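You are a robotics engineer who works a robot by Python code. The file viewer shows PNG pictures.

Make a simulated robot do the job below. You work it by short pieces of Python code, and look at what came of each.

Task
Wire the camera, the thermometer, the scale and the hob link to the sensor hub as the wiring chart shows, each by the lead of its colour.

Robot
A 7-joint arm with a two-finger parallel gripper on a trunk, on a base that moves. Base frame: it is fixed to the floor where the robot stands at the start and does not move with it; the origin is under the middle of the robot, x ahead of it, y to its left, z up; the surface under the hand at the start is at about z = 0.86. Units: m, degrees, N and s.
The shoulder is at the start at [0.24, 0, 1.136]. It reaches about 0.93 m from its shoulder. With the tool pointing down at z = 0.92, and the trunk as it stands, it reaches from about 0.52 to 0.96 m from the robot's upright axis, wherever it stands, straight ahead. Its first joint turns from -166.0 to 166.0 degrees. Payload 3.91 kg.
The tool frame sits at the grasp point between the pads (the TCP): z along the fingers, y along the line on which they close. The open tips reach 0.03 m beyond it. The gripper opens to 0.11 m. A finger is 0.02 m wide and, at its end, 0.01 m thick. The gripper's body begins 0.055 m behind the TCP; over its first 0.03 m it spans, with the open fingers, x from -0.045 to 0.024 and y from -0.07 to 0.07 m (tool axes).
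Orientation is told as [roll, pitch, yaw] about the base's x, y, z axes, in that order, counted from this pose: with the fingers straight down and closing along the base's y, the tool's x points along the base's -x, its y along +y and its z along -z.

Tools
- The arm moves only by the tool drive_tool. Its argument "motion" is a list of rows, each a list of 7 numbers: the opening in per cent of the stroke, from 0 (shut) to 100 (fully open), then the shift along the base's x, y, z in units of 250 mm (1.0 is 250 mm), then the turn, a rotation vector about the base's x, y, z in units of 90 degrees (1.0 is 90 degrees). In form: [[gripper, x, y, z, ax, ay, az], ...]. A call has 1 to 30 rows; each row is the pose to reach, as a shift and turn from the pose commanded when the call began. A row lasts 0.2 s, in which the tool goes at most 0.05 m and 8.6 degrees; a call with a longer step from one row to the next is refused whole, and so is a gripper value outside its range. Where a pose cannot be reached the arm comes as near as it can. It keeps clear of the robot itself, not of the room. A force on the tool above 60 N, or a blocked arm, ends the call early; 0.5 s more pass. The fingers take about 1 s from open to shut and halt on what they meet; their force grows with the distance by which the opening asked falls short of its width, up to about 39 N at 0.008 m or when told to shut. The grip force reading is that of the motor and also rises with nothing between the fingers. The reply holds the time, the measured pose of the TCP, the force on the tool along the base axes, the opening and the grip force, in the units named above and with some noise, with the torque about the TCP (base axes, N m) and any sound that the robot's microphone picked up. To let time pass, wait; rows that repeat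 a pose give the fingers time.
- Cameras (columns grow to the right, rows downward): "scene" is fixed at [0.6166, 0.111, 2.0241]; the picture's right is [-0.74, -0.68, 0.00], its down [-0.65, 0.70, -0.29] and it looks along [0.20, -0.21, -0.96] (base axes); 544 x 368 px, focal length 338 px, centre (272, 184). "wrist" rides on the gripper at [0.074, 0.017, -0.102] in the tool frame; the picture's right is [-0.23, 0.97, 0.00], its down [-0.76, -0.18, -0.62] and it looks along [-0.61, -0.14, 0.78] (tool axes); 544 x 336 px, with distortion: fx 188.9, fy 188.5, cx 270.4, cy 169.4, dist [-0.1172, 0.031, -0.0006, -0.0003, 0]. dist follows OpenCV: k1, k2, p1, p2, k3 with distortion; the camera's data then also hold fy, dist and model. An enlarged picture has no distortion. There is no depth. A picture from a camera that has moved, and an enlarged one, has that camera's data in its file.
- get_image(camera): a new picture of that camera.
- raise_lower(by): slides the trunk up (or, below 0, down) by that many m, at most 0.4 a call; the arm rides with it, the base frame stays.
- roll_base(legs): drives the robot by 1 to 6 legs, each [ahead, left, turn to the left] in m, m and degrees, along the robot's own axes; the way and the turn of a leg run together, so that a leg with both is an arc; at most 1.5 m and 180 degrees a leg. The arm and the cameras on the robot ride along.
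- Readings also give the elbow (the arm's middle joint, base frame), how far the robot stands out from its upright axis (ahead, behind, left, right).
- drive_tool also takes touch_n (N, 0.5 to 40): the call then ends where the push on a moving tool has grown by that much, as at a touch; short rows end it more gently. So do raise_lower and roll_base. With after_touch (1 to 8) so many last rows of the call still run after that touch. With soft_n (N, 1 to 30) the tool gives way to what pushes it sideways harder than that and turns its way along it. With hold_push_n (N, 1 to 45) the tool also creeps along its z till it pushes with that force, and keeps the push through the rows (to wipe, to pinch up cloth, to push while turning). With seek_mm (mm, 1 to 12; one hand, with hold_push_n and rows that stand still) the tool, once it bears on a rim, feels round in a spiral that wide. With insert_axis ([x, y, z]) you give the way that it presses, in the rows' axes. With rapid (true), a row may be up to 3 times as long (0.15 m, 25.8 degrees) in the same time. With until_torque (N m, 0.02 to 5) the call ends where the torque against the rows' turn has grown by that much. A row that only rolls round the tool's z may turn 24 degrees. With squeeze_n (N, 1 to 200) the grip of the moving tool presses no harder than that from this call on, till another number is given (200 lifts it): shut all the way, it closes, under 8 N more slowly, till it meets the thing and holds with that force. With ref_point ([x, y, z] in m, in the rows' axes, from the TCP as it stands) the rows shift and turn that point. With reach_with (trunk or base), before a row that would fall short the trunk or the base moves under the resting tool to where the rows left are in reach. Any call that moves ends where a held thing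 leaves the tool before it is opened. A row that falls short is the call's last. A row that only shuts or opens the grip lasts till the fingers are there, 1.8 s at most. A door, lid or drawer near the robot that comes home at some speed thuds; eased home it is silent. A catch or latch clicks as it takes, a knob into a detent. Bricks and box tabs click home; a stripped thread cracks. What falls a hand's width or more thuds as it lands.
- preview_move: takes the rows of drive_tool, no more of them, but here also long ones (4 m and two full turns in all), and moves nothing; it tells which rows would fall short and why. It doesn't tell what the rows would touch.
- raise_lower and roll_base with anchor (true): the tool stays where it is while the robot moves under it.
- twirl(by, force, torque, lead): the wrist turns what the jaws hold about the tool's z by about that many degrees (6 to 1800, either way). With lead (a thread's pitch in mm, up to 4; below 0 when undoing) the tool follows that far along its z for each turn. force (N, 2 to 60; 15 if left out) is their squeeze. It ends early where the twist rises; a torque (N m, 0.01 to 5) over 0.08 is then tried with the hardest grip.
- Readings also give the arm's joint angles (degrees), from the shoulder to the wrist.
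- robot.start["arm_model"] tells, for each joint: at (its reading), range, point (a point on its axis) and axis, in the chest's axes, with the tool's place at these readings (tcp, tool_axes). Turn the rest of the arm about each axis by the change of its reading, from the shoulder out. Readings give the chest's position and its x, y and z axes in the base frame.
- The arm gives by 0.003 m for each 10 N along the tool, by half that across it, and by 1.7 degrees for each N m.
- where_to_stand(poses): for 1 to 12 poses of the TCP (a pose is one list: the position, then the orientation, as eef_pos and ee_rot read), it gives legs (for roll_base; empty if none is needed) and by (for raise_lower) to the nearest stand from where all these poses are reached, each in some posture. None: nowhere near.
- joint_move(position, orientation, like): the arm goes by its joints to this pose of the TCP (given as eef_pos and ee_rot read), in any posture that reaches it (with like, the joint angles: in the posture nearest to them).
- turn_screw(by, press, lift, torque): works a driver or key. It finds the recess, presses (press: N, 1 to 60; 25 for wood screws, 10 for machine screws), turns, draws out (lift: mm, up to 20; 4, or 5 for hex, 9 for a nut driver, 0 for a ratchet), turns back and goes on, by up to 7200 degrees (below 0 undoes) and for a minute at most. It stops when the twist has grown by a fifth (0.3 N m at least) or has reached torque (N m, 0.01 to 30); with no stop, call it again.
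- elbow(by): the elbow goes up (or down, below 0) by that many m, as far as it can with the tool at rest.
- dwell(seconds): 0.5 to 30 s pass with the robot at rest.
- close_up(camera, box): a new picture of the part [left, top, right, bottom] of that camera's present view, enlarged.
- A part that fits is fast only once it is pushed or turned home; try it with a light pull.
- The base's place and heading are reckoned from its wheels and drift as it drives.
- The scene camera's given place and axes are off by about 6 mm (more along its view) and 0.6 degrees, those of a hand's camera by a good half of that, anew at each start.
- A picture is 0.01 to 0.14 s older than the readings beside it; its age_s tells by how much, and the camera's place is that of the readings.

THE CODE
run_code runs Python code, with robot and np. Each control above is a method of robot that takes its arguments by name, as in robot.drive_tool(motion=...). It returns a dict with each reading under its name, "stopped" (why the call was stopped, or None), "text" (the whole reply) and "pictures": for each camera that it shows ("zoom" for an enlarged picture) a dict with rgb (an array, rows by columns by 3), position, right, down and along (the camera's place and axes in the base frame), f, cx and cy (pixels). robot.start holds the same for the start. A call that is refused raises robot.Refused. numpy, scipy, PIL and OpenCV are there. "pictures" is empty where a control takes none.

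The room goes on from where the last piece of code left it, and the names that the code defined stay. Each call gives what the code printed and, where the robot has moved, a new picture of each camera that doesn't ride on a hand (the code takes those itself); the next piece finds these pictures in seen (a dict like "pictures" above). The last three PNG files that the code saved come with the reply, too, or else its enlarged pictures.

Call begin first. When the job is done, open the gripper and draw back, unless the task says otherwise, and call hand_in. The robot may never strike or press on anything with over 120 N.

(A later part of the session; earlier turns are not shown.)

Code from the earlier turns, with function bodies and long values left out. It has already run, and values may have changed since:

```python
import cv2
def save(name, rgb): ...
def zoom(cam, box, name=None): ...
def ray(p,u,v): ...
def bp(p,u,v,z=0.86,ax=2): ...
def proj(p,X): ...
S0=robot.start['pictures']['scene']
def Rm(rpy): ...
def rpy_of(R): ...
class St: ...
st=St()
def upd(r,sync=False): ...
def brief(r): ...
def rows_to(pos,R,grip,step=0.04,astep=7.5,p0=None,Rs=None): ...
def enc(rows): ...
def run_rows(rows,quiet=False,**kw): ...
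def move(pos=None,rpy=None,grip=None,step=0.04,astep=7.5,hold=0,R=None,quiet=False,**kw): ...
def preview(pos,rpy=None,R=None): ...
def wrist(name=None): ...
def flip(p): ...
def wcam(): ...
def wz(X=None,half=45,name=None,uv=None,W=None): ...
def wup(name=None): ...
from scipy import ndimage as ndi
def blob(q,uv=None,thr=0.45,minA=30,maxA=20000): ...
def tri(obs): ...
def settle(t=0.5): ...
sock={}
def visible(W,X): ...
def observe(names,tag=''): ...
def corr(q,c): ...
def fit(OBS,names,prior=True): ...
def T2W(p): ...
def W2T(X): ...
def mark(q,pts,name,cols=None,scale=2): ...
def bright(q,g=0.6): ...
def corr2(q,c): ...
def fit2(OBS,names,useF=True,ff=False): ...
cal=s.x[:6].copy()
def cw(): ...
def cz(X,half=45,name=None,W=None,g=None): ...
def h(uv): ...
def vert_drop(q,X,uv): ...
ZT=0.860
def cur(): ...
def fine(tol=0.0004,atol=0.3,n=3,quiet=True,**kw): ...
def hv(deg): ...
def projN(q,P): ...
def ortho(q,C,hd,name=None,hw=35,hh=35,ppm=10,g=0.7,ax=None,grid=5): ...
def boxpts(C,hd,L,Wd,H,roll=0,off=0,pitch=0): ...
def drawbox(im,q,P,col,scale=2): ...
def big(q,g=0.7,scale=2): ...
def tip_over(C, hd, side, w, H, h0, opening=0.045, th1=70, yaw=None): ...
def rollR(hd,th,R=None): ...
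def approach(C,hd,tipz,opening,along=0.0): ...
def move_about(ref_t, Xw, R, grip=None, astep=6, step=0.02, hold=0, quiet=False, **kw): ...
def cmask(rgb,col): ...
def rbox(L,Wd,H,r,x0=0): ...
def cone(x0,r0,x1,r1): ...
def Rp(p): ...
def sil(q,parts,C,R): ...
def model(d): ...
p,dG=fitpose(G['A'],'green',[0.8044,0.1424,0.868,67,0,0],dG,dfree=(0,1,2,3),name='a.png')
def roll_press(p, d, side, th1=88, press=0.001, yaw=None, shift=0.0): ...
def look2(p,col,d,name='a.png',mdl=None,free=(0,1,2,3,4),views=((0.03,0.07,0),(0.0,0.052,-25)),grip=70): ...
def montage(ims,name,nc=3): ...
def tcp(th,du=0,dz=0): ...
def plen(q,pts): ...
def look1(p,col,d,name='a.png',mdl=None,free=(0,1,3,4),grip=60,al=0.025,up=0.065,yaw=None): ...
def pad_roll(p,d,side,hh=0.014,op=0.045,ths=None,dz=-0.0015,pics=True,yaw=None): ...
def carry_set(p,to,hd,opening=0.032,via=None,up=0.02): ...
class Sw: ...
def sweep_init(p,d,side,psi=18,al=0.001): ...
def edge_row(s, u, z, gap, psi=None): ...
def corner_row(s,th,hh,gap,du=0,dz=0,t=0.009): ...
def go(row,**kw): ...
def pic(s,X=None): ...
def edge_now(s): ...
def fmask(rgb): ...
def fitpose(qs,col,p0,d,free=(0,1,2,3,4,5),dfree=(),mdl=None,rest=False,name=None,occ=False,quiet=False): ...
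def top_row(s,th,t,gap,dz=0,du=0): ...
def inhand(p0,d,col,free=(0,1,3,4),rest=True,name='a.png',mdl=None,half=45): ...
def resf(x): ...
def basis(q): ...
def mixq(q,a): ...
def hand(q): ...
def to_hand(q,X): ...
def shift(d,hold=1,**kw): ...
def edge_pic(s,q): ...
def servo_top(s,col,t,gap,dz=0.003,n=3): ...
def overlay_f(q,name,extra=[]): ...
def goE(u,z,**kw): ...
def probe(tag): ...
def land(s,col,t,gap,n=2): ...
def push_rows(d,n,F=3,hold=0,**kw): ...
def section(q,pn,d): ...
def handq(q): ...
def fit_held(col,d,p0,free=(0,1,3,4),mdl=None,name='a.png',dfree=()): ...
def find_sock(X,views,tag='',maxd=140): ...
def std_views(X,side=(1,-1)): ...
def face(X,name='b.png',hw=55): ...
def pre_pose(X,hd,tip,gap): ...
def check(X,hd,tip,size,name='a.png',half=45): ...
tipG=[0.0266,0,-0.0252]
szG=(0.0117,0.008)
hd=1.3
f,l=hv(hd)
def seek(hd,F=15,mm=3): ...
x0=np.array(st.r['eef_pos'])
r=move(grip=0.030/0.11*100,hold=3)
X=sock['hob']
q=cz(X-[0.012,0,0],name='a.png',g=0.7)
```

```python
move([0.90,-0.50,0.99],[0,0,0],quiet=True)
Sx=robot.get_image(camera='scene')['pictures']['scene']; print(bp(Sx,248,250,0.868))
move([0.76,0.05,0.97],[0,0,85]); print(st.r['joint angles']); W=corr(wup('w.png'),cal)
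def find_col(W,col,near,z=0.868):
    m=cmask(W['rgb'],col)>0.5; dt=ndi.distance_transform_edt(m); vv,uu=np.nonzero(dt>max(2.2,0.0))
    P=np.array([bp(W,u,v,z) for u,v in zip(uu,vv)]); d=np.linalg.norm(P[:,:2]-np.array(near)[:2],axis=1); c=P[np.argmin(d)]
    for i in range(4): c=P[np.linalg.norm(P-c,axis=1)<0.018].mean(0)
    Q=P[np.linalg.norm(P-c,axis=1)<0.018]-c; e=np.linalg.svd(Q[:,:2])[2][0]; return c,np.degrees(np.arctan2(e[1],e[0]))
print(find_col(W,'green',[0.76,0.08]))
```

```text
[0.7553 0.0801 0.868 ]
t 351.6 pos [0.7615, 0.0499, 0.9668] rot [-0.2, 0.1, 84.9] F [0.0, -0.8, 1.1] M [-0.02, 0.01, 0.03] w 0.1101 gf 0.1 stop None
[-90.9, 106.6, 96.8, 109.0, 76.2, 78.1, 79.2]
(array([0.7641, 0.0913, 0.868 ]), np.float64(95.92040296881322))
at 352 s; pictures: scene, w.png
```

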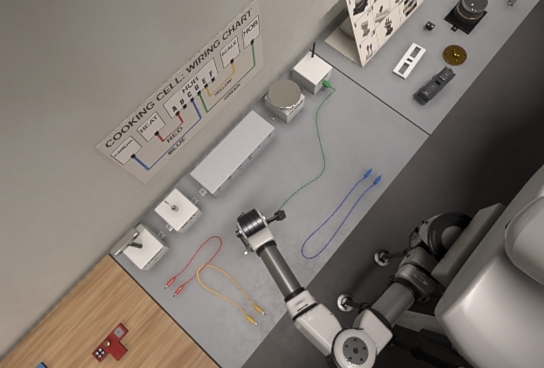

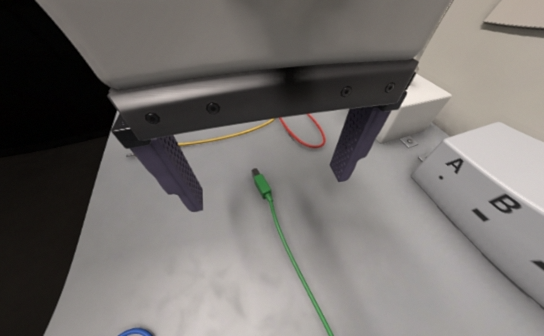

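```python
pB=look1([0.764,0.093,0.869,96,0,0],'green',dG,al=0.01)
for side in(1,-1):
    s=sweep_init(pB,dG,side,26,0); row=top_row(s,s.th0,0.005,0.021,0.003); preview(row[1],R=row[2])
```

```text
pose [ 0.7625  0.0926  0.8688 99.5368  0.      0.    ] dims [27.2653 11.2499 17.6265  4.1152] cost 6.4
pose [ 0.7625  0.0926  0.8689 99.5597  1.0673  0.    ] dims [27.2653 11.2499 17.6265  4.1152] cost 3.8
every row is in reach
every row is in reach
at 353 s; pictures: scene, a.png
```

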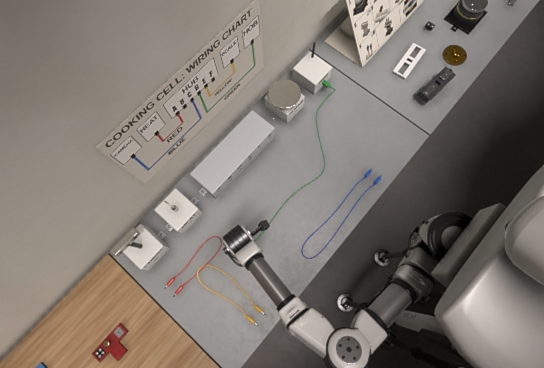

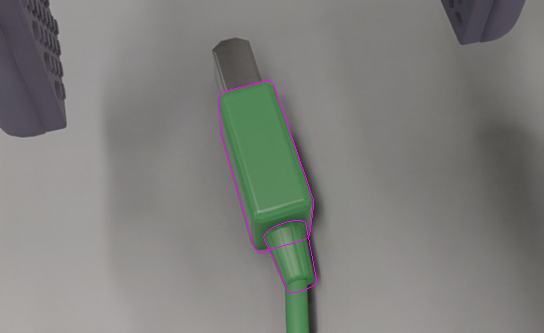

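```python
s=sweep_init(pB,dG,+1,psi=26,al=0)
s=land(s,'green',0.0055,0.021)
```

```text
pose [ 0.7623  0.0926  0.869  99.5844 -2.5836  0.    ] dims [27.2653 11.2499 17.6265  4.1152] cost 39.8
err u,z,f [1.2466 2.3883 1.3676]
pose [ 0.7633  0.0935  0.869  99.3613 -2.6938  0.    ] dims [27.2653 11.2499 17.6265  4.1152] cost 35.8
err u,z,f [0.618  0.7876 0.2   ]
t 359.2 pos [0.7844, 0.0972, 0.9004] rot [25.8, 0.1, 99.5] F [-0.9, 0.0, -0.3] M [-0.02, 0.03, 0.02] w 0.0208 gf 0.1 stop stopped in row 9: the force on the tool changed by as much as was asked; the commanded pose now lies on the row's line, as far along as the tool got
pose [ 0.7631  0.0928  0.869  99.2469 -2.6843  0.    ] dims [27.2653 11.2499 17.6265  4.1152] cost 43.5
edge u,z,f [-4.4141 17.3243 -0.7745] t 6.029313829432586
at 359 s; pictures: scene, a.png
```

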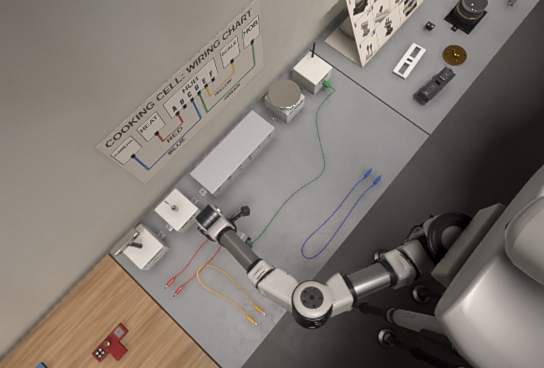

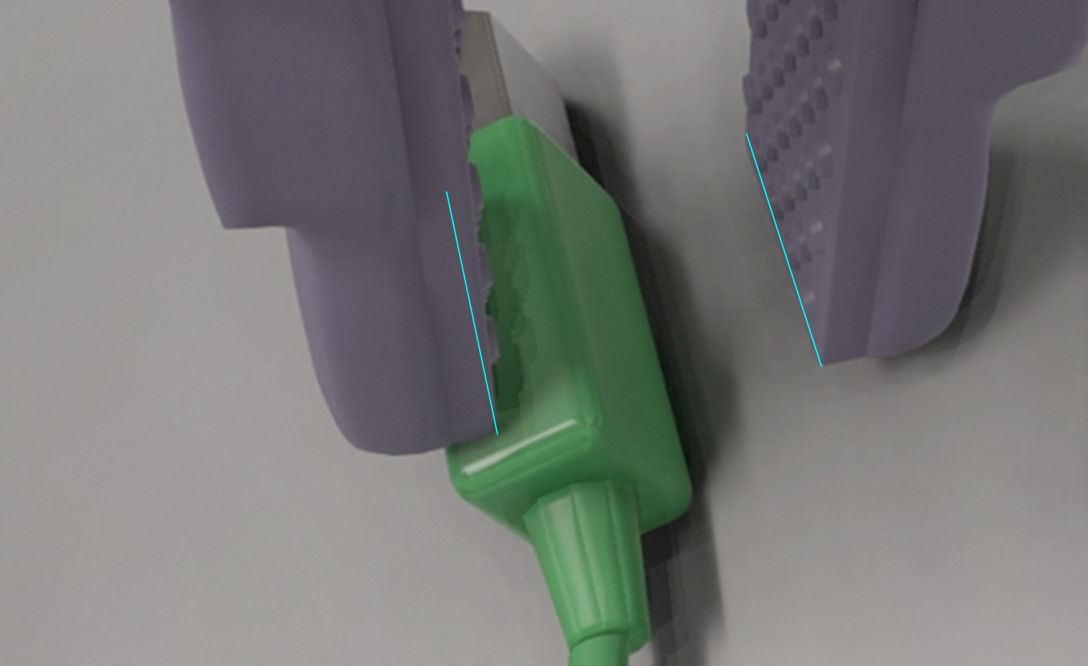

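```python
def roll_stage(s,col,steps,F=5,first=False):
    if first: s.pn=s.p.copy(); push_rows([0,0,0],3,F)
    s.ims=[]
    for du,dz in steps:
        r=push_rows(s.u*du+[0,0,dz],8,F); s.pn=inhand(s.pn+np.r_[s.u*du/2,0,-s.side*du*3500,0],s.d,col,name=None); section(st.q,s.pn,s.d); s.ims.append(bright(st.q,0.7)['rgb']); print(edge_pic(s,st.q)*1000,r['force'],r['width'],r['gripper_force'],r['stopped'])
    montage(s.ims,'b.png',min(3,len(s.ims)))
roll_stage(s,'green',[(0.004,0.0004),(0.003,0),(0.003,-0.0004)],first=True)
```

```text
pose [  0.7611   0.093    0.8696  99.9558 -13.7963   0.    ] dims [27.2653 11.2499 17.6265  4.1152] cost 81.2
{'P0': array([-0.8, -5. , 39.3]), 'P1': array([-0.7,  3.6, 46.5]), 'P2': array([-0.7, 14.9, 32.9]), 'P3': array([-0.8,  6.2, 25.7])} rel rpy [-39.7   0.2   0.4] half gap 10.45
[-0.8756 17.4839 -0.2743] [1.2, 0.2, 4.6] 0.0209 0.9 None
pose [  0.7589   0.0935   0.8698  99.4191 -20.5194   0.    ] dims [27.2653 11.2499 17.6265  4.1152] cost 48.1
{'P0': array([-1.6, -6.9, 37.9]), 'P1': array([-1.6,  0.8, 46. ]), 'P2': array([-1.6, 13.6, 33.9]), 'P3': array([-1.6,  5.8, 25.7])} rel rpy [-46.4  -0.   -0.1] half gap 10.45
[ 2.6604 18.2177 -0.2359] [-0.4, -0.1, 4.3] 0.0209 1.0 None
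pose [  0.7584   0.0911   0.87    99.5375 -30.0117   0.    ] dims [27.2653 11.2499 17.6265  4.1152] cost 20.9
{'P0': array([-0.9, -8.7, 31.6]), 'P1': array([-0.9, -2.4, 40.9]), 'P2': array([-0.9, 12.2, 31.1]), 'P3': array([-0.9,  5.9, 21.7])} rel rpy [-56.   -0.    0.1] half gap 10.6
[ 7.1152 15.0563 -1.8223] [-1.6, 0.5, 4.5] 0.0212 2.0 None
at 365 s; pictures: scene, b.png
```

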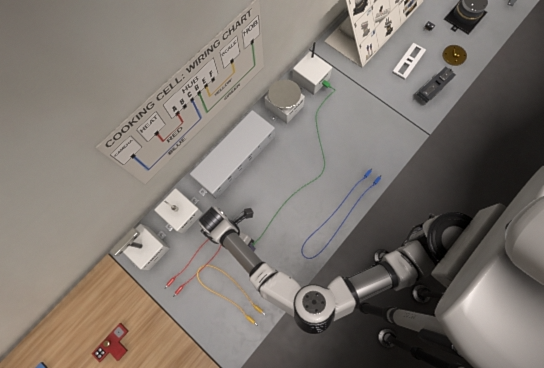

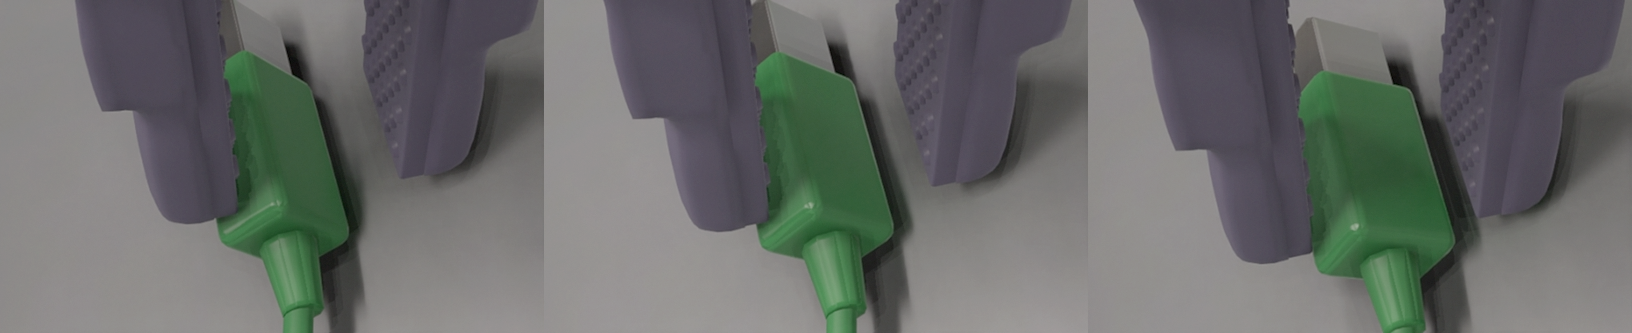

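```python
roll_stage(s,'green',[(0.002,-0.0006)])
```

```text
pose [  0.7606   0.0933   0.8699  99.0992 -38.6448   0.    ] dims [27.2653 11.2499 17.6265  4.1152] cost 53.4
{'P0': array([ -1.4, -10.7,  28.1]), 'P1': array([-1.5, -5.8, 38.2]), 'P2': array([-1.5, 10. , 30.5]), 'P3': array([-1.5,  5.1, 20.4])} rel rpy [-64.   -0.1  -0.4] half gap 10.35
[ 7.2031 13.7935 -0.6562] [2.9, -0.5, 4.2] 0.0207 0.2 None
at 367 s; pictures: scene, b.png
```

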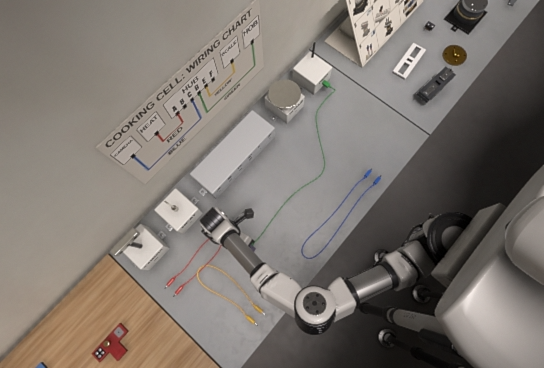

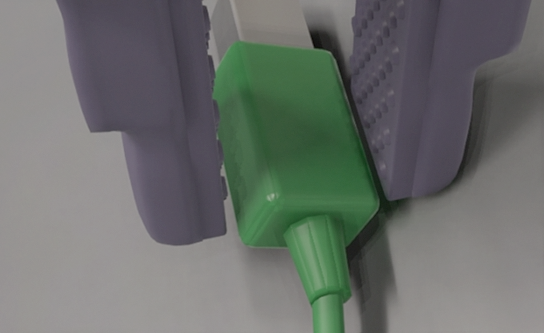

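```python
def pinch_upright(s,col,sq=6):
    s.ims=[]
    r=move(grip=0,hold=2,squeeze_n=sq); s.pn=inhand(s.pn,s.d,col,name=None); section(st.q,s.pn,s.d); s.ims.append(bright(st.q,0.7)['rgb'])
    shift([0,0,0.004],step=0.001,quiet=True)
    ref=np.array([0,-s.side*0.005,0.039]); Xr=st.pos+st.R@ref
    r=move_about(ref,Xr,Rm([0,0,s.p[3]]),astep=4)
    s.ims.append(bright(cz(T2W([0,0,0.032])),0.7)['rgb']); montage(s.ims,'a.png',2)
def seat(z=0.8908):
    ims=[]
    r=move([st.pos[0],st.pos[1],0.8935],step=0.0008,touch_n=14,squeeze_n=3); ims.append(bright(cz(T2W([0,0,0.028])),0.7)['rgb'])
    r=move([st.pos[0],st.pos[1],z],step=0.0008,touch_n=10); ims.append(bright(cz(T2W([0,0,0.028])),0.7)['rgb'])
    r=move(grip=0,hold=3,squeeze_n=200); ims.append(bright(cz(T2W([0,0,0.028])),0.7)['rgb'])
    montage(ims,'a.png')
pinch_upright(s,'green')
```

```text
t 368.6 pos [0.7728, 0.0955, 0.8963] rot [25.4, -0.2, 99.5] F [2.4, 0.3, 4.5] M [-0.04, -0.09, 0.04] w 0.0177 gf 4.7 stop None
pose [  0.7591   0.0937   0.8692  96.1012 -54.521    0.    ] dims [27.2653 11.2499 17.6265  4.1152] cost 34.6
{'P0': array([ -1.1, -10.6,  25.7]), 'P1': array([-1.5, -8.6, 36.8]), 'P2': array([-2.4,  8.7, 33.7]), 'P3': array([-2. ,  6.7, 22.6])} rel rpy [-79.8  -1.3  -3.1] half gap 8.85
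t 371.7 pos [0.755, 0.0926, 0.9006] rot [0.1, -0.2, 99.5] F [-0.5, -0.7, -0.3] M [0.02, -0.01, -0.02] w 0.0177 gf 4.5 stop None
at 372 s; pictures: scene, a.png
```

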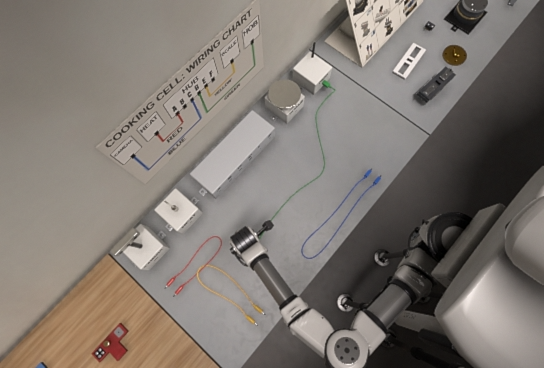

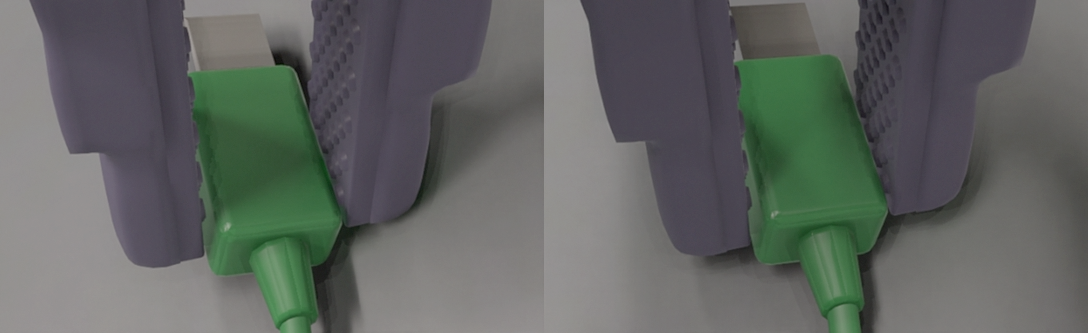

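```python
seat()
shift([0,0,0.035],step=0.01,quiet=True)
ph=fit_held('green',dG,[0,0,-0.0248,0,-90,0],free=(0,1,3,4),name='b.png')
move([0.80,-0.03,0.94],[0,0,55],step=0.02,quiet=True)
move([0.87,-0.12,0.94],[0,0,0],step=0.02); print(st.r['joint angles']); wup('w.png');
```

```text
t 374.2 pos [0.7542, 0.0921, 0.891] rot [0.2, -0.2, 99.5] F [-0.6, 0.2, 1.0] M [0.02, -0.05, 0.02] w 0.0171 gf 1.6 stop None
t 375.2 pos [0.7542, 0.0939, 0.8898] rot [0.1, -0.2, 99.5] F [-0.5, 0.4, 4.3] M [0.0, -0.05, -0.01] w 0.017 gf 0.7 stop None
t 376.1 pos [0.7543, 0.0939, 0.8897] rot [0.0, -0.1, 99.5] F [0.9, -0.1, 5.2] M [-0.03, 0.0, -0.03] w 0.0159 gf 38.9 stop None
pose [  0.002    0.0006  -0.0248   2.3277 -86.3786   0.    ] dims [27.2653 11.2499 17.6265  4.1152] cost 13.5
t 381.4 pos [0.8699, -0.1203, 0.9376] rot [0.1, -0.1, 0.1] F [0.4, 0.0, -0.5] M [0.01, -0.02, -0.01] w 0.0161 gf 39.1 stop None
[-64.0, 99.9, 97.2, 103.3, 82.1, 80.8, 141.6]
at 381 s; pictures: scene, a.png, b.png, w.png
```

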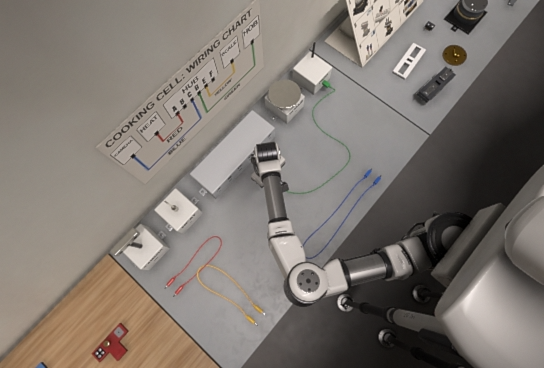

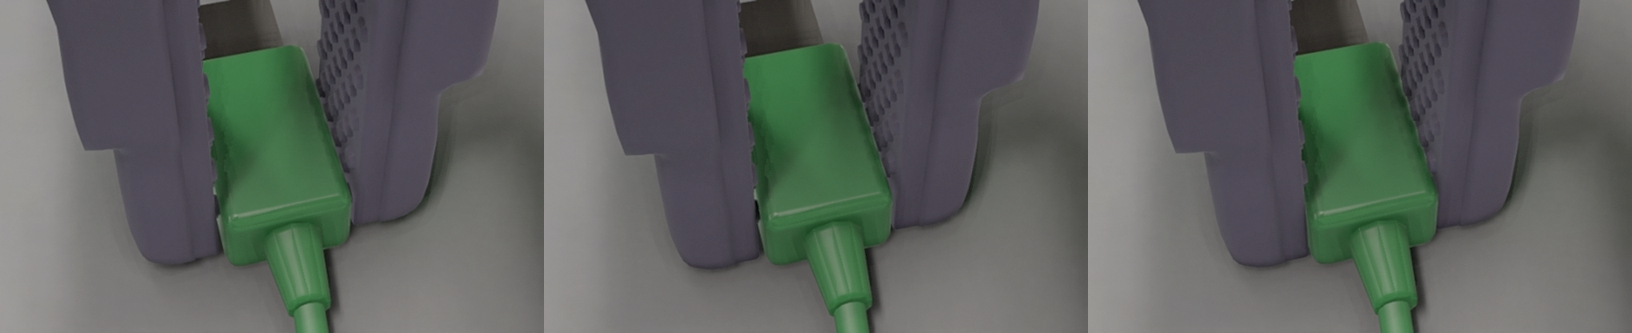

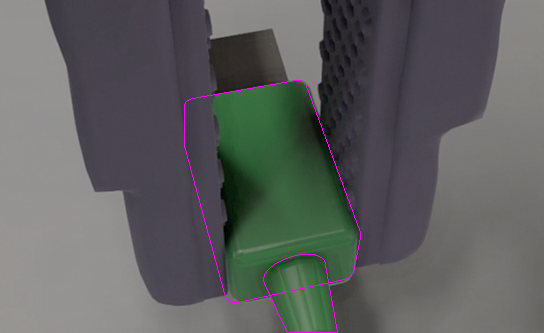

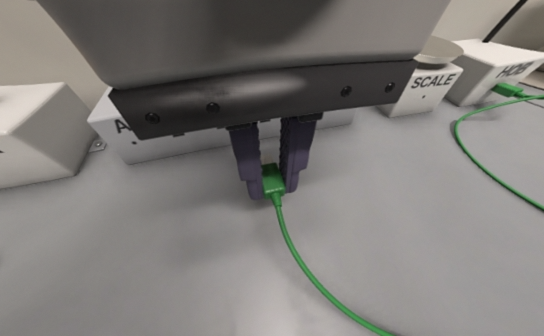

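```python
X=np.array([0.972,-0.135,0.895])
sock['D']=find_sock(X,std_views(X),'D',maxd=70)
q=cz(np.array([0.972,-0.17,0.875]),half=110); ortho(q,[sock['D'][0],sock['D'][1]-0.05,0.860],0,'b.png',hw=90,hh=12,ppm=6);
```

```text
D [ 0.9705 -0.1361  0.8959] [np.float64(1.04), np.float64(1.51), np.float64(0.61), np.float64(0.21)]
at 387 s; pictures: scene, a.png, b.png
```

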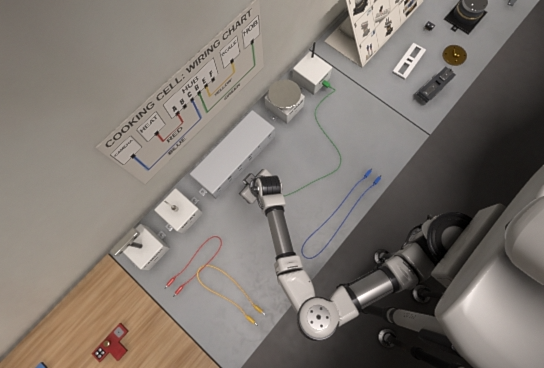

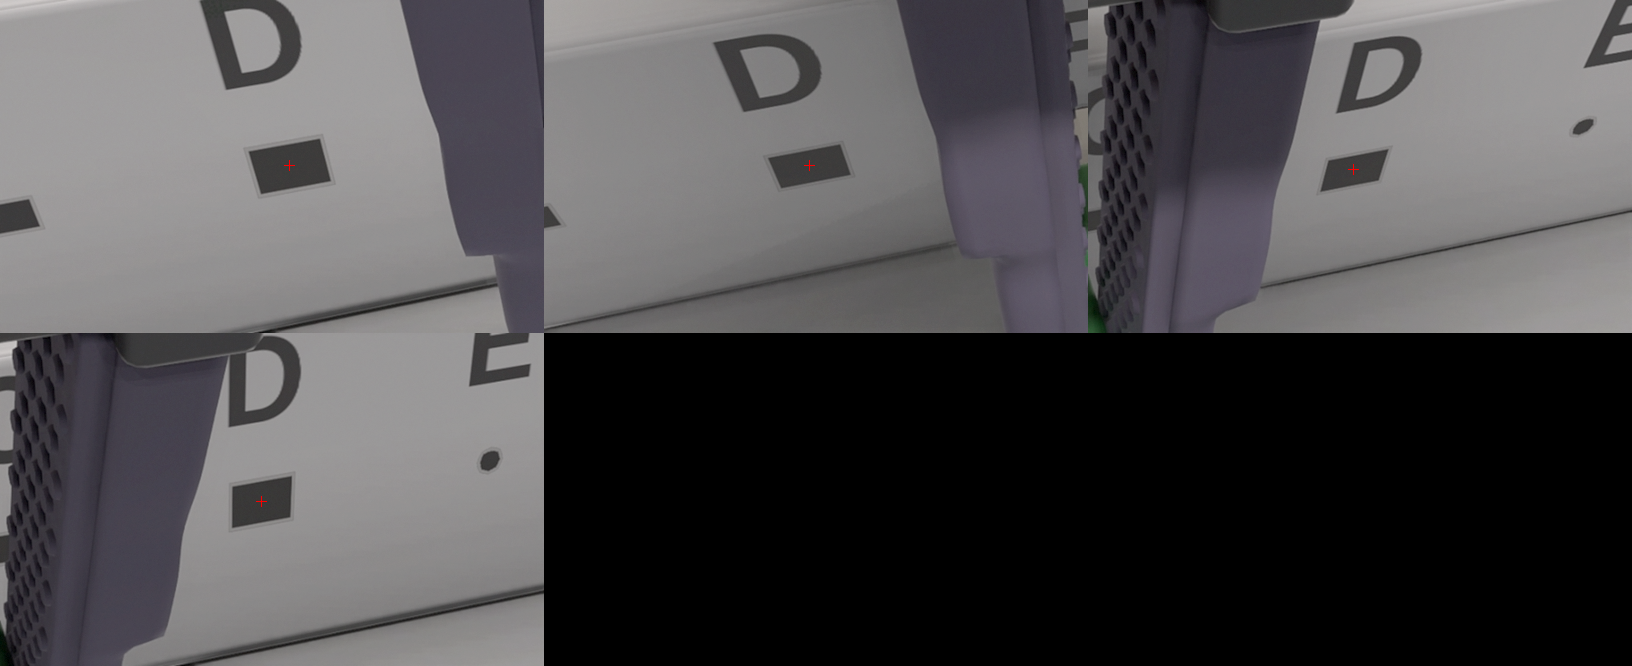

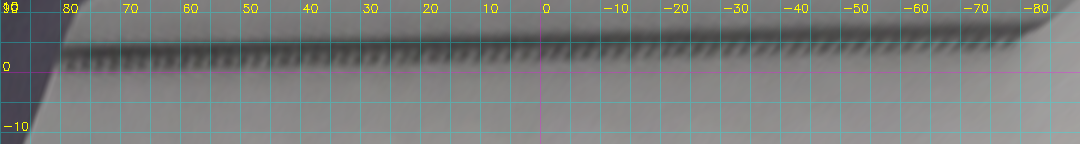

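```python
sock['D']=np.array([0.9712,-0.1360,0.895]); hd=0.8; f,l=hv(hd); tipG=[0.0276,0,-0.0248]
P=pre_pose(sock['D'],hd,tipG,0.004)
move(P-[0.02,0,-0.005],[0,0,hd],quiet=True); move(P,step=0.003,touch_n=4)
check(sock['D'],hd,tipG,szG); print(st.r['joint angles'])
```

```text
t 389.8 pos [0.9384, -0.1356, 0.9164] rot [0.3, -0.1, 0.8] F [0.4, 0.1, -0.1] M [0.02, -0.02, -0.02] w 0.0157 gf 39.0 stop None
tip-socket f,l,z [-7.5 -0.5 -3. ] cam-cmd [-3.4 -0.6 -2.9]
[-53.0, 97.0, 99.6, 88.0, 82.7, 80.8, 145.2]
at 390 s; pictures: scene, a.png
```

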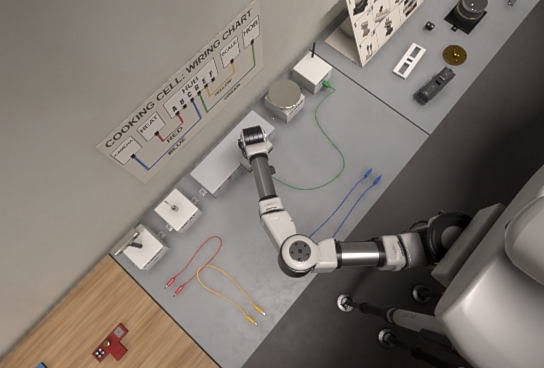

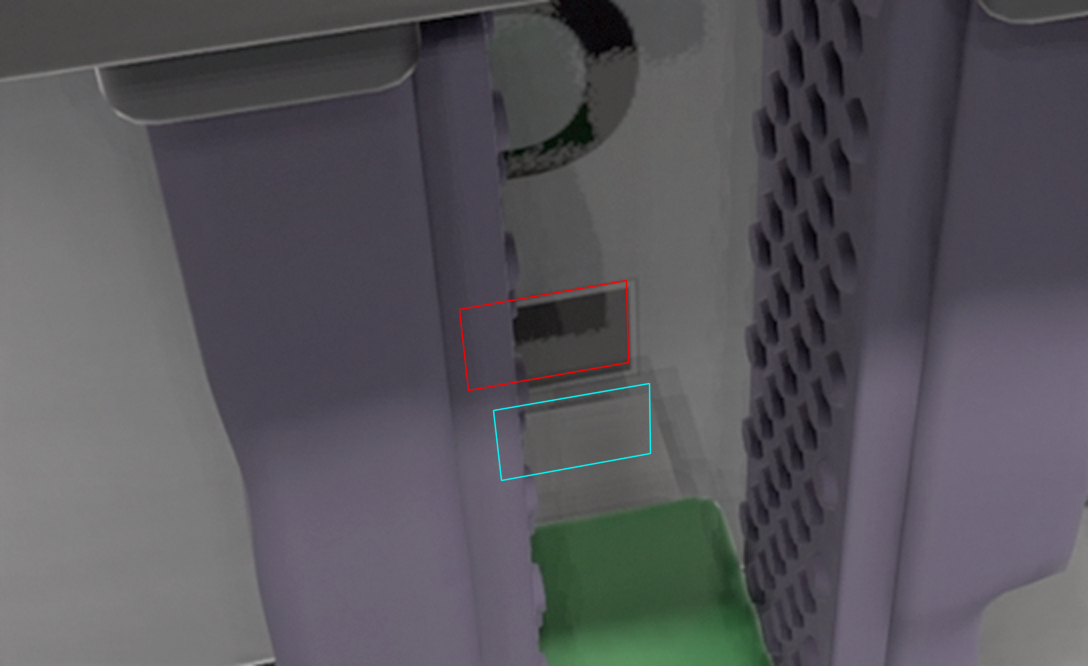

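```python
def resync():
    st.pos=np.array(st.r['eef_pos']); st.R=Rm(st.r['ee_rot'])
st.pos=st.pos+[-0.001,0,-0.003]
shift(l*0.0005+f*0.003+[0,0,0.0028],quiet=True)
x0=st.pos.copy()
r=move(st.pos+f*0.018,step=0.001,touch_n=5); print('advance',(np.array(r['eef_pos'])-x0)*1000, [l_ for l_ in r['text'].split('\n') if 'heard' in l_])
check(sock['D'],hd,tipG,szG);
```

```text
t 393.4 pos [0.9507, -0.1354, 0.921] rot [0.3, 0.1, 0.8] F [0.7, -0.1, -0.1] M [-0.01, 0.02, 0.01] w 0.0157 gf 39.3 stop stopped in row 13: the force on the tool changed by as much as was asked; the commanded pose now lies on the row's line, as far along as the tool got
advance [9.1042 0.4994 1.4   ] []
tip-socket f,l,z [ 5.  -1.2  0.7] cam-cmd [-2.  -2.2 -0.4]
at 393 s; pictures: scene, a.png
```

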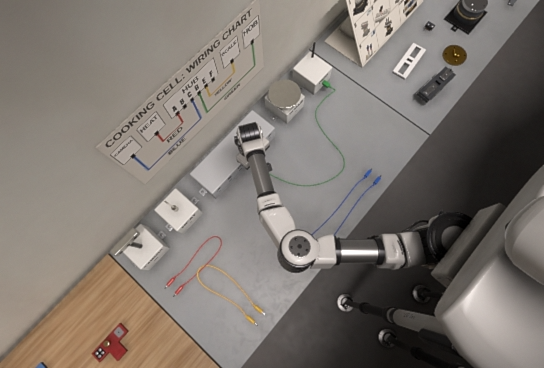

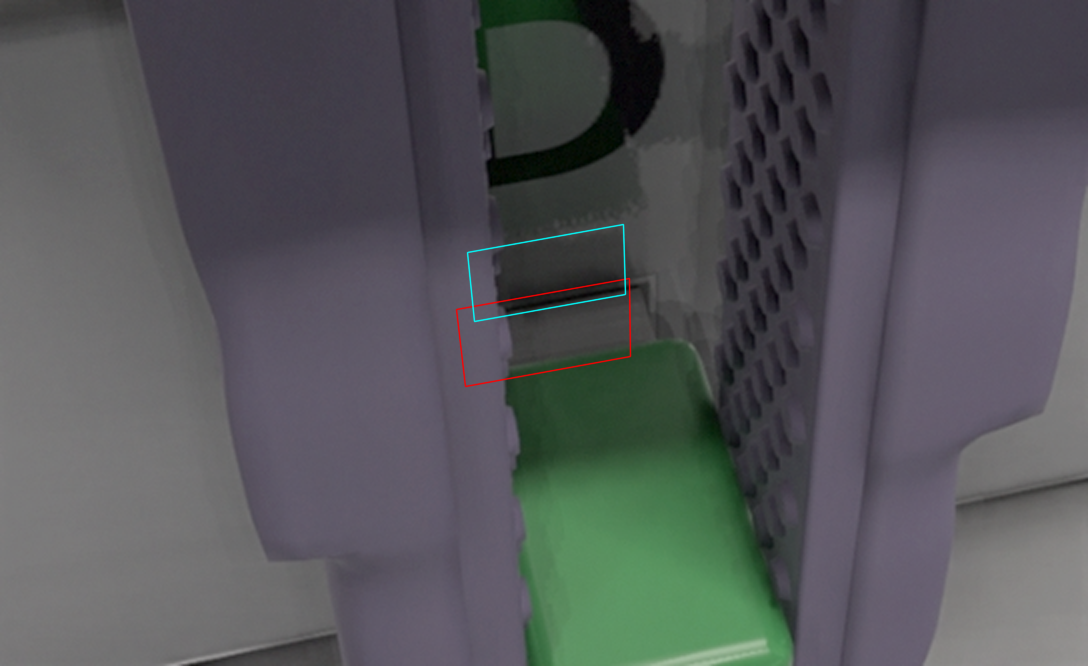

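```python
def heard(r): return [l_ for l_ in r['text'].split('\n') if 'heard' in l_]
def push_home(hd,dist,F=20):
    f,l=hv(hd); x0=np.array(st.r['eef_pos'])
    r=move(st.pos+f*dist,step=0.0008,touch_n=F); print('advance',np.round((np.array(r['eef_pos'])-x0)*1000,1),heard(r)); return r
r=push_home(hd,0.013)
check(sock['D'],hd,tipG,szG);
```

```text
t 396.9 pos [0.9569, -0.1349, 0.9204] rot [0.3, 0.9, 0.8] F [-17.9, -0.1, 2.4] M [0.05, 0.3, 0.07] w 0.0157 gf 38.9 stop None
  !! off by 0.00683258404890063 time: 396.9
eef_pos: [0.9569, -0.1349, 0.9204]
ee_rot: [0.3, 0.9, 0.8]
force: [-17.9, -0.1, 2.4]
moment: [0.05, 0.3, 0.07]
width: 0.0157
gripper_force: 38.9
joint angles: [-49.7, 96.6, 99.6, 81.9, 81.8, 82.4, 148.0]
elbow: [0.6368, 0.0207, 1.1738]
joints allow a turn about the tool's z of: [20.0, -330.0]
trunk travel left (down, up): [-0.652, 0.03]
robot x, y, heading: [0.1417, -0.2302, -0.4]
stan
advance [ 6.2  0.5 -0.6] ['heard: snap']
tip-socket f,l,z [11.8  0.6 -0.6] cam-cmd [-8.  -0.5 -1.4]
at 397 s; pictures: scene, a.png
```

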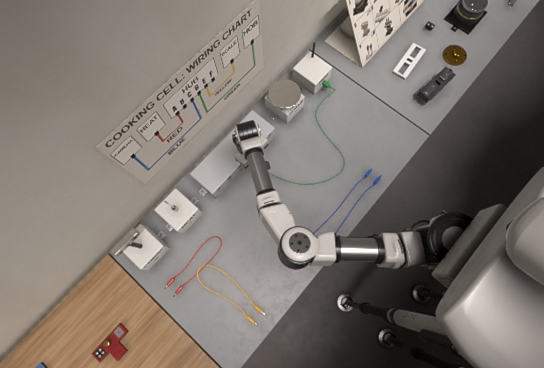

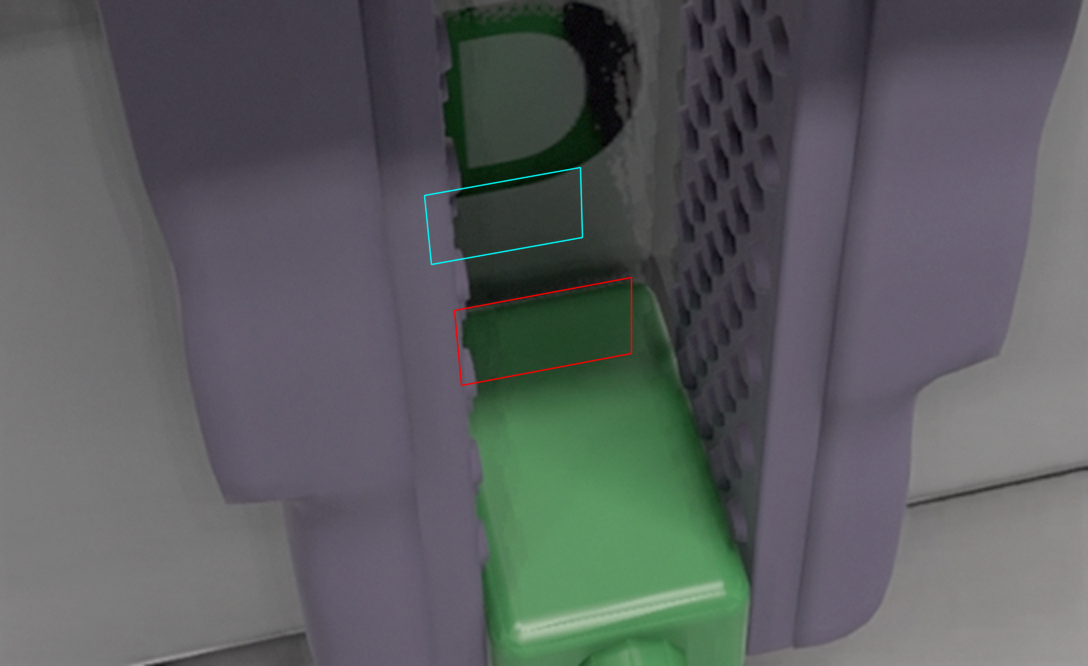

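```python
def relieve(hd):
    f,l=hv(hd)
    for i in range(4):
        Fx=np.array(st.r['force'])@f
        if Fx>-2.5: break
        row=[st.grip]+list(f*Fx*0.0003/0.25)+[0,0,0]; st.r=robot.drive_tool(motion=[[float(x) for x in row]]*3)
    resync(); brief(st.r)
def pull_test(hd,d=0.002):
    f,l=hv(hd); row=[st.grip]+list(-f*d/0.25)+[0,0,0]; r=robot.drive_tool(motion=[[float(x) for x in row]]*4); print('pull',r['force'],r.get('mean force'),r['eef_pos'],heard(r))
    row=[st.grip]+list(f*(d+0.002)/0.25)+[0,0,0]; r=robot.drive_tool(motion=[[float(x) for x in row]]*4); st.r=r; print('push',r['force'],r['eef_pos'],heard(r)); relieve(hd)
def release(hd,op=0.028):
    f,l=hv(hd); move(grip=op/0.11*100,hold=3,quiet=True); resync()
    shift(-f*0.003+[0,0,0.032],step=0.005,touch_n=6)
relieve(hd); pull_test(hd); release(hd)
X=sock['D']; move([X[0]-0.035,X[1]-0.02,0.965],[0,0,0],grip=100,quiet=True)
move([X[0]-0.035,X[1]-0.02,0.965],[0,0,45],quiet=True)
q=cz(X-[0.012,0,0],name='a.png',g=0.7)
move([0.78,0.05,1.02],[0,0,90]); 
```

```text
t 398.3 pos [0.9565, -0.1349, 0.9201] rot [0.3, -0.1, 0.9] F [-0.2, 0.3, -0.9] M [0.02, 0.03, 0.05] w 0.0157 gf 39.2 stop None
pull [4.3, -0.3, -0.7] [4.06, 0.04, -0.55] [0.9563, -0.1347, 0.9186] []
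push [-4.5, 0.2, 0.6] [0.9565, -0.1347, 0.9188] []
t 401.5 pos [0.9564, -0.1347, 0.9188] rot [0.2, -0.1, 1.0] F [-0.1, -0.3, -0.2] M [-0.03, 0.03, 0.02] w 0.0157 gf 38.9 stop None
t 404.7 pos [0.953, -0.1355, 0.9522] rot [0.3, -0.3, 0.9] F [0.3, -0.1, -1.0] M [0.01, 0.01, 0.03] w 0.0277 gf 0.0 stop None
t 407.7 pos [0.9262, -0.1658, 0.965] rot [0.3, 2.1, 41.2] F [-27.4, -16.3, 0.8] M [-0.42, 0.77, -1.97] w 0.1092 gf 0.2 stop None
  !! off by 0.01400142849854964 time: 407.7
eef_pos: [0.9262, -0.1658, 0.965]
ee_rot: [0.3, 2.1, 41.2]
force: [-27.4, -16.3, 0.8]
moment: [-0.42, 0.77, -1.97]
width: 0.1092
gripper_force: 0.2
joint angles: [-51.7, 102.1, 97.8, 89.7, 75.6, 83.2, 102.6]
elbow: [0.6273, 0.0264, 1.2079]
joints allow a turn about the tool's z of: [70.0, -280.0]
trunk travel left (down, up): [-0.652, 0.03]
robot x, y, heading: [0.1416, -0.2304, -0.5]

t 409.7 pos [0.7809, 0.0498, 1.0204] rot [-0.2, -0.1, 90.0] F [-0.3, 0.2, -0.1] M [0.06, 0.02, -0.04] w 0.1099 gf 0.1 stop None
at 410 s; pictures: scene, a.png
```

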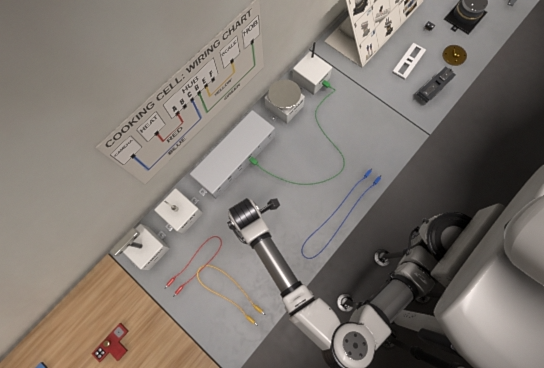

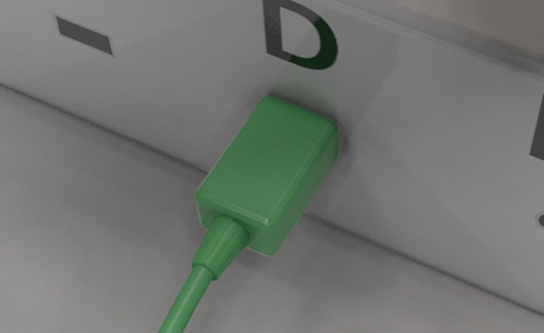

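```python
Sx=robot.get_image(camera='scene')['pictures']['scene']
a=S0['rgb'][95:210,180:290]; b=Sx['rgb'][95:210,180:290]
save('c.png',cv2.resize(np.hstack([a,b,np.clip(np.abs(a.astype(int)-b)*3,0,255).astype(np.uint8)]),None,fx=4,fy=4,interpolation=cv2.INTER_CUBIC))
move([0.60,0.235,0.96],[0,0,178],grip=70); print(st.r['joint angles'],st.r['elbow']); W=corr(wup('w.png'),cal)
y1=find_col(W,'yellow',[0.60,0.20],0.865); y2=find_col(W,'yellow',[0.60,0.26],0.865); print(y1,y2)
q=cz((y1[0]+y2[0])/2,half=60); ortho(q,(y1[0]+y2[0])/2,178,'a.png',hw=45,hh=40);
```

```text
t 412.6 pos [0.601, 0.2339, 0.9587] rot [-0.3, 0.2, 177.9] F [-0.8, 0.3, 0.0] M [0.02, 0.02, -0.02] w 0.0773 gf 0.1 stop None
[-113.5, 109.0, 102.2, 100.5, 73.2, 75.1, 19.1] [0.2744, 0.098, 1.2466]
(array([0.6118, 0.2152, 0.865 ]), np.float64(-173.37406772754292)) (array([0.6075, 0.2546, 0.865 ]), np.float64(-177.830335195819))
at 413 s; pictures: scene, c.png, w.png, a.png
```

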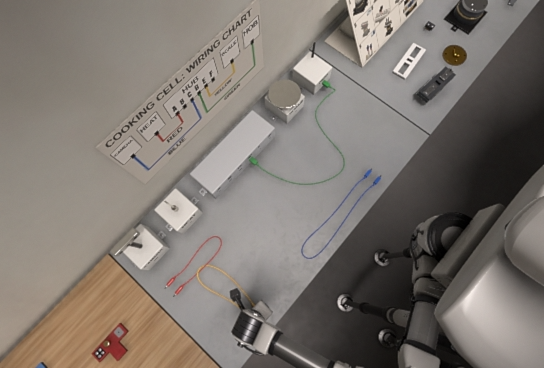

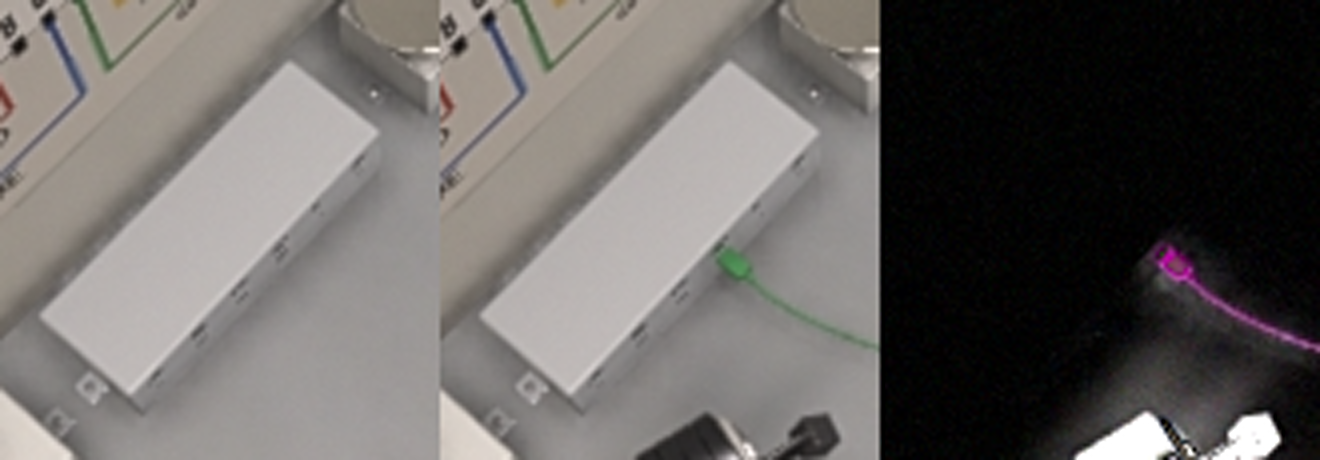

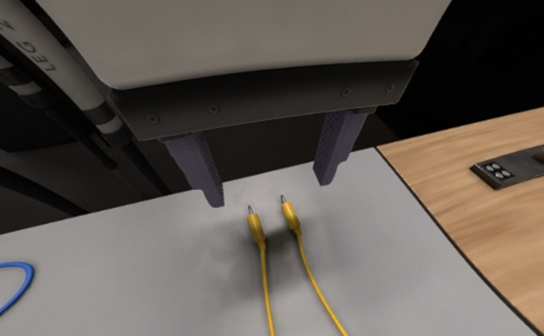

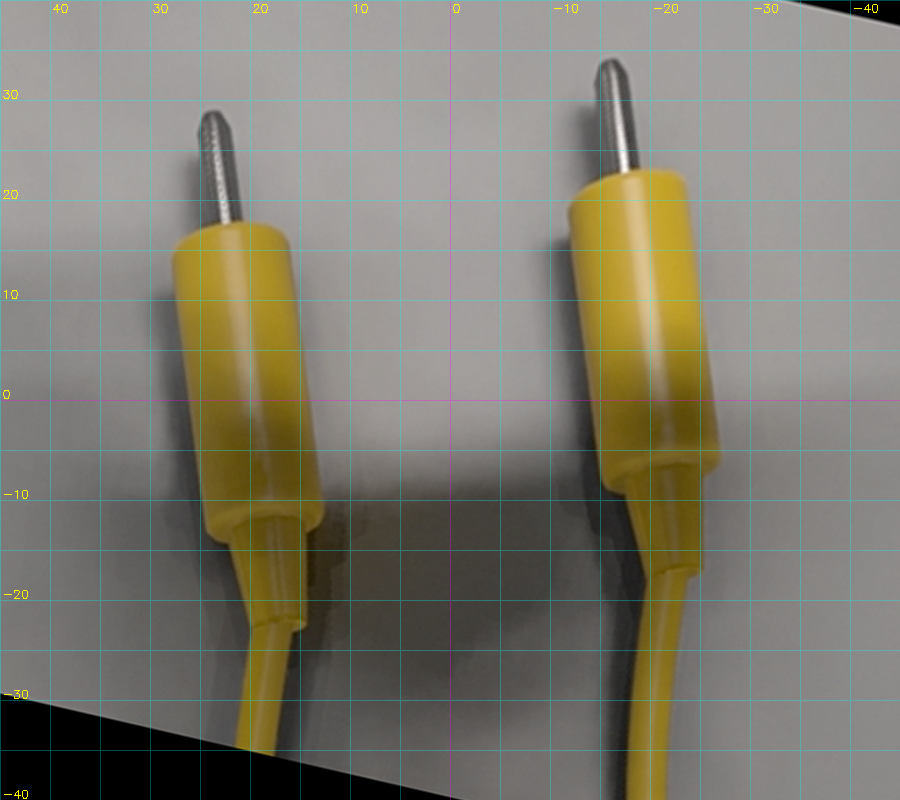

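```python
def mround(d):
    L,D=d[0],d[1]; r=D/2
    return [np.concatenate([cone(-L/2,r-0.0005,L/2,r-0.0005),cone(-L/2+0.0005,r,L/2-0.0005,r)]),cone(-L/2,d[3],-L/2-0.0105,0.0027)]
f,l=hv(178); C=(y1[0]+y2[0])/2-l*0.0195+f*0.0065
pY,dY=fitpose([q],'yellow',list(C)+[184,0,0],[0.028,0.0118,0.0118,0.004],free=(0,1,3),dfree=(0,1,3),mdl=mround,rest=True,name='b.png')
def grasp(p,d,col,mdl=None,opening=0.028,along=-0.001,tipz=0.0012):
    f,l=hv(p[3]); P=np.array([p[0],p[1],ZT+0.030+tipz])+f*along; R=Rm([0,0,p[3]])
    move(P+[0,0,0.035],R=R,grip=opening/0.11*100,quiet=True,hold=2)
    move(P+[0,0,0.014],step=0.007,quiet=True,touch_n=4)
    pn=inhand(np.array(p),d,col,free=(0,1,3),mdl=mdl,name='a.png'); Ph,Rh=hand(st.q); f,l=hv(pn[3])
    e=pn[:3]+f*along-Ph; e[2]=0; print('err',e*1000)
    move(st.pos+e,[0,0,pn[3]],quiet=True)
    r=move(st.pos+[0,0,-0.018],step=0.0015,touch_n=2.5); resync()
    shift([0,0,tipz*0.6],quiet=True)
    r=move(grip=0,hold=2,squeeze_n=200); return pn
pY=grasp(pY,dY,'yellow',mround)
shift([0,0,0.03],step=0.01,quiet=True)
ph=fit_held('yellow',dY,[0,0,-0.0248,0,0,0],free=(0,1,3),mdl=mround,name='c.png')
```

```text
pose [  0.6042   0.2542   0.8659 184.871    0.       0.    ] dims [28.2728 11.7418 11.8     4.1017] cost 1.0
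pose [  0.6025   0.2529   0.8659 185.5353   0.       0.    ] dims [28.2728 11.7418 11.8     4.1017] cost 75.9
err [-0.9355  1.0074  0.    ]
t 418.6 pos [0.6059, 0.2552, 0.8902] rot [-0.2, -0.2, -174.4] F [-0.7, 0.5, 0.2] M [0.0, -0.02, -0.02] w 0.0281 gf 0.1 stop stopped in row 13: the force on the tool changed by as much as was asked; the commanded pose now lies on the row's line, as far along as the tool got
t 420.5 pos [0.6033, 0.2561, 0.8914] rot [-0.2, -0.2, -174.4] F [0.3, 0.6, -0.5] M [-0.02, 0.03, 0.03] w 0.0107 gf 39.2 stop None
pose [ 0.0002  0.0003 -0.0248  0.2792  0.      0.    ] dims [28.2728 11.7418 11.8     4.1017] cost 5.3
at 422 s; pictures: scene, b.png, a.png, c.png
```

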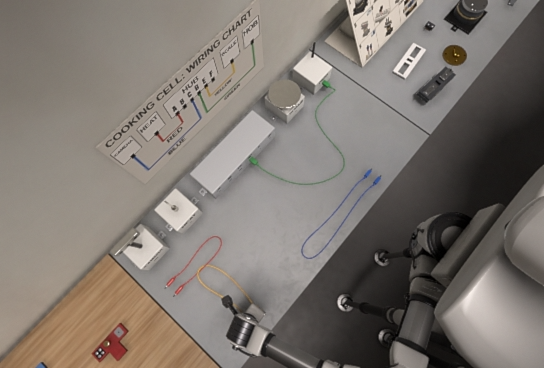

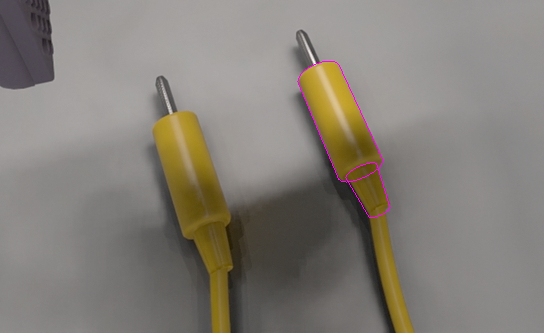

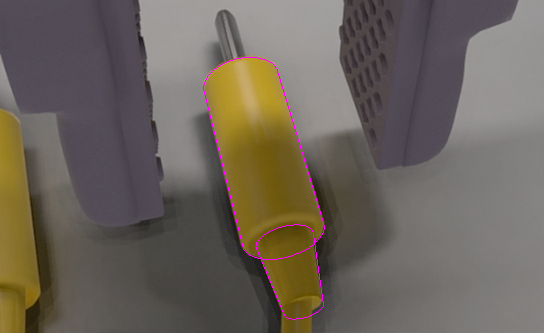

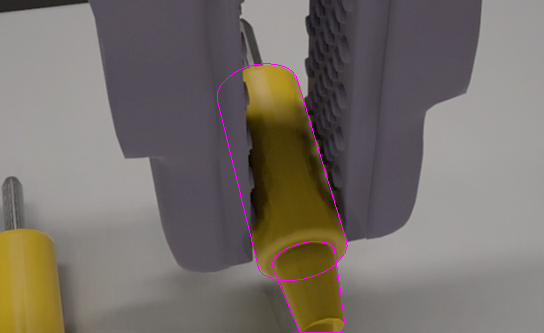

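```python
move([0.66,0.29,1.00],[0,0,150],step=0.02,quiet=True)
move([0.77,0.28,1.03],[0,0,90],step=0.02,quiet=True)
move([0.87,0.15,1.02],[0,0,25],step=0.02); print(st.r['joint angles'])
move([0.88,-0.02,1.00],[0,0,0],step=0.02); print(st.r['joint angles'])
p=zoom('scene',[150,170,330,330],'c.png'); wup('w.png');
```

```text
t 428.1 pos [0.8691, 0.1487, 1.0193] rot [0.1, 0.1, 24.9] F [-0.5, 0.8, -0.7] M [-0.02, -0.01, -0.01] w 0.0107 gf 38.7 stop None
[-73.9, 101.6, 92.1, 71.1, 78.4, 91.9, 157.8]
t 430.5 pos [0.879, -0.0205, 0.9996] rot [0.1, 0.4, 0.1] F [-0.1, 0.6, 0.1] M [0.03, -0.01, 0.01] w 0.0107 gf 39.2 stop None
[-69.9, 101.0, 90.4, 93.1, 78.9, 89.3, 156.7]
at 431 s; pictures: scene, c.png, w.png
```

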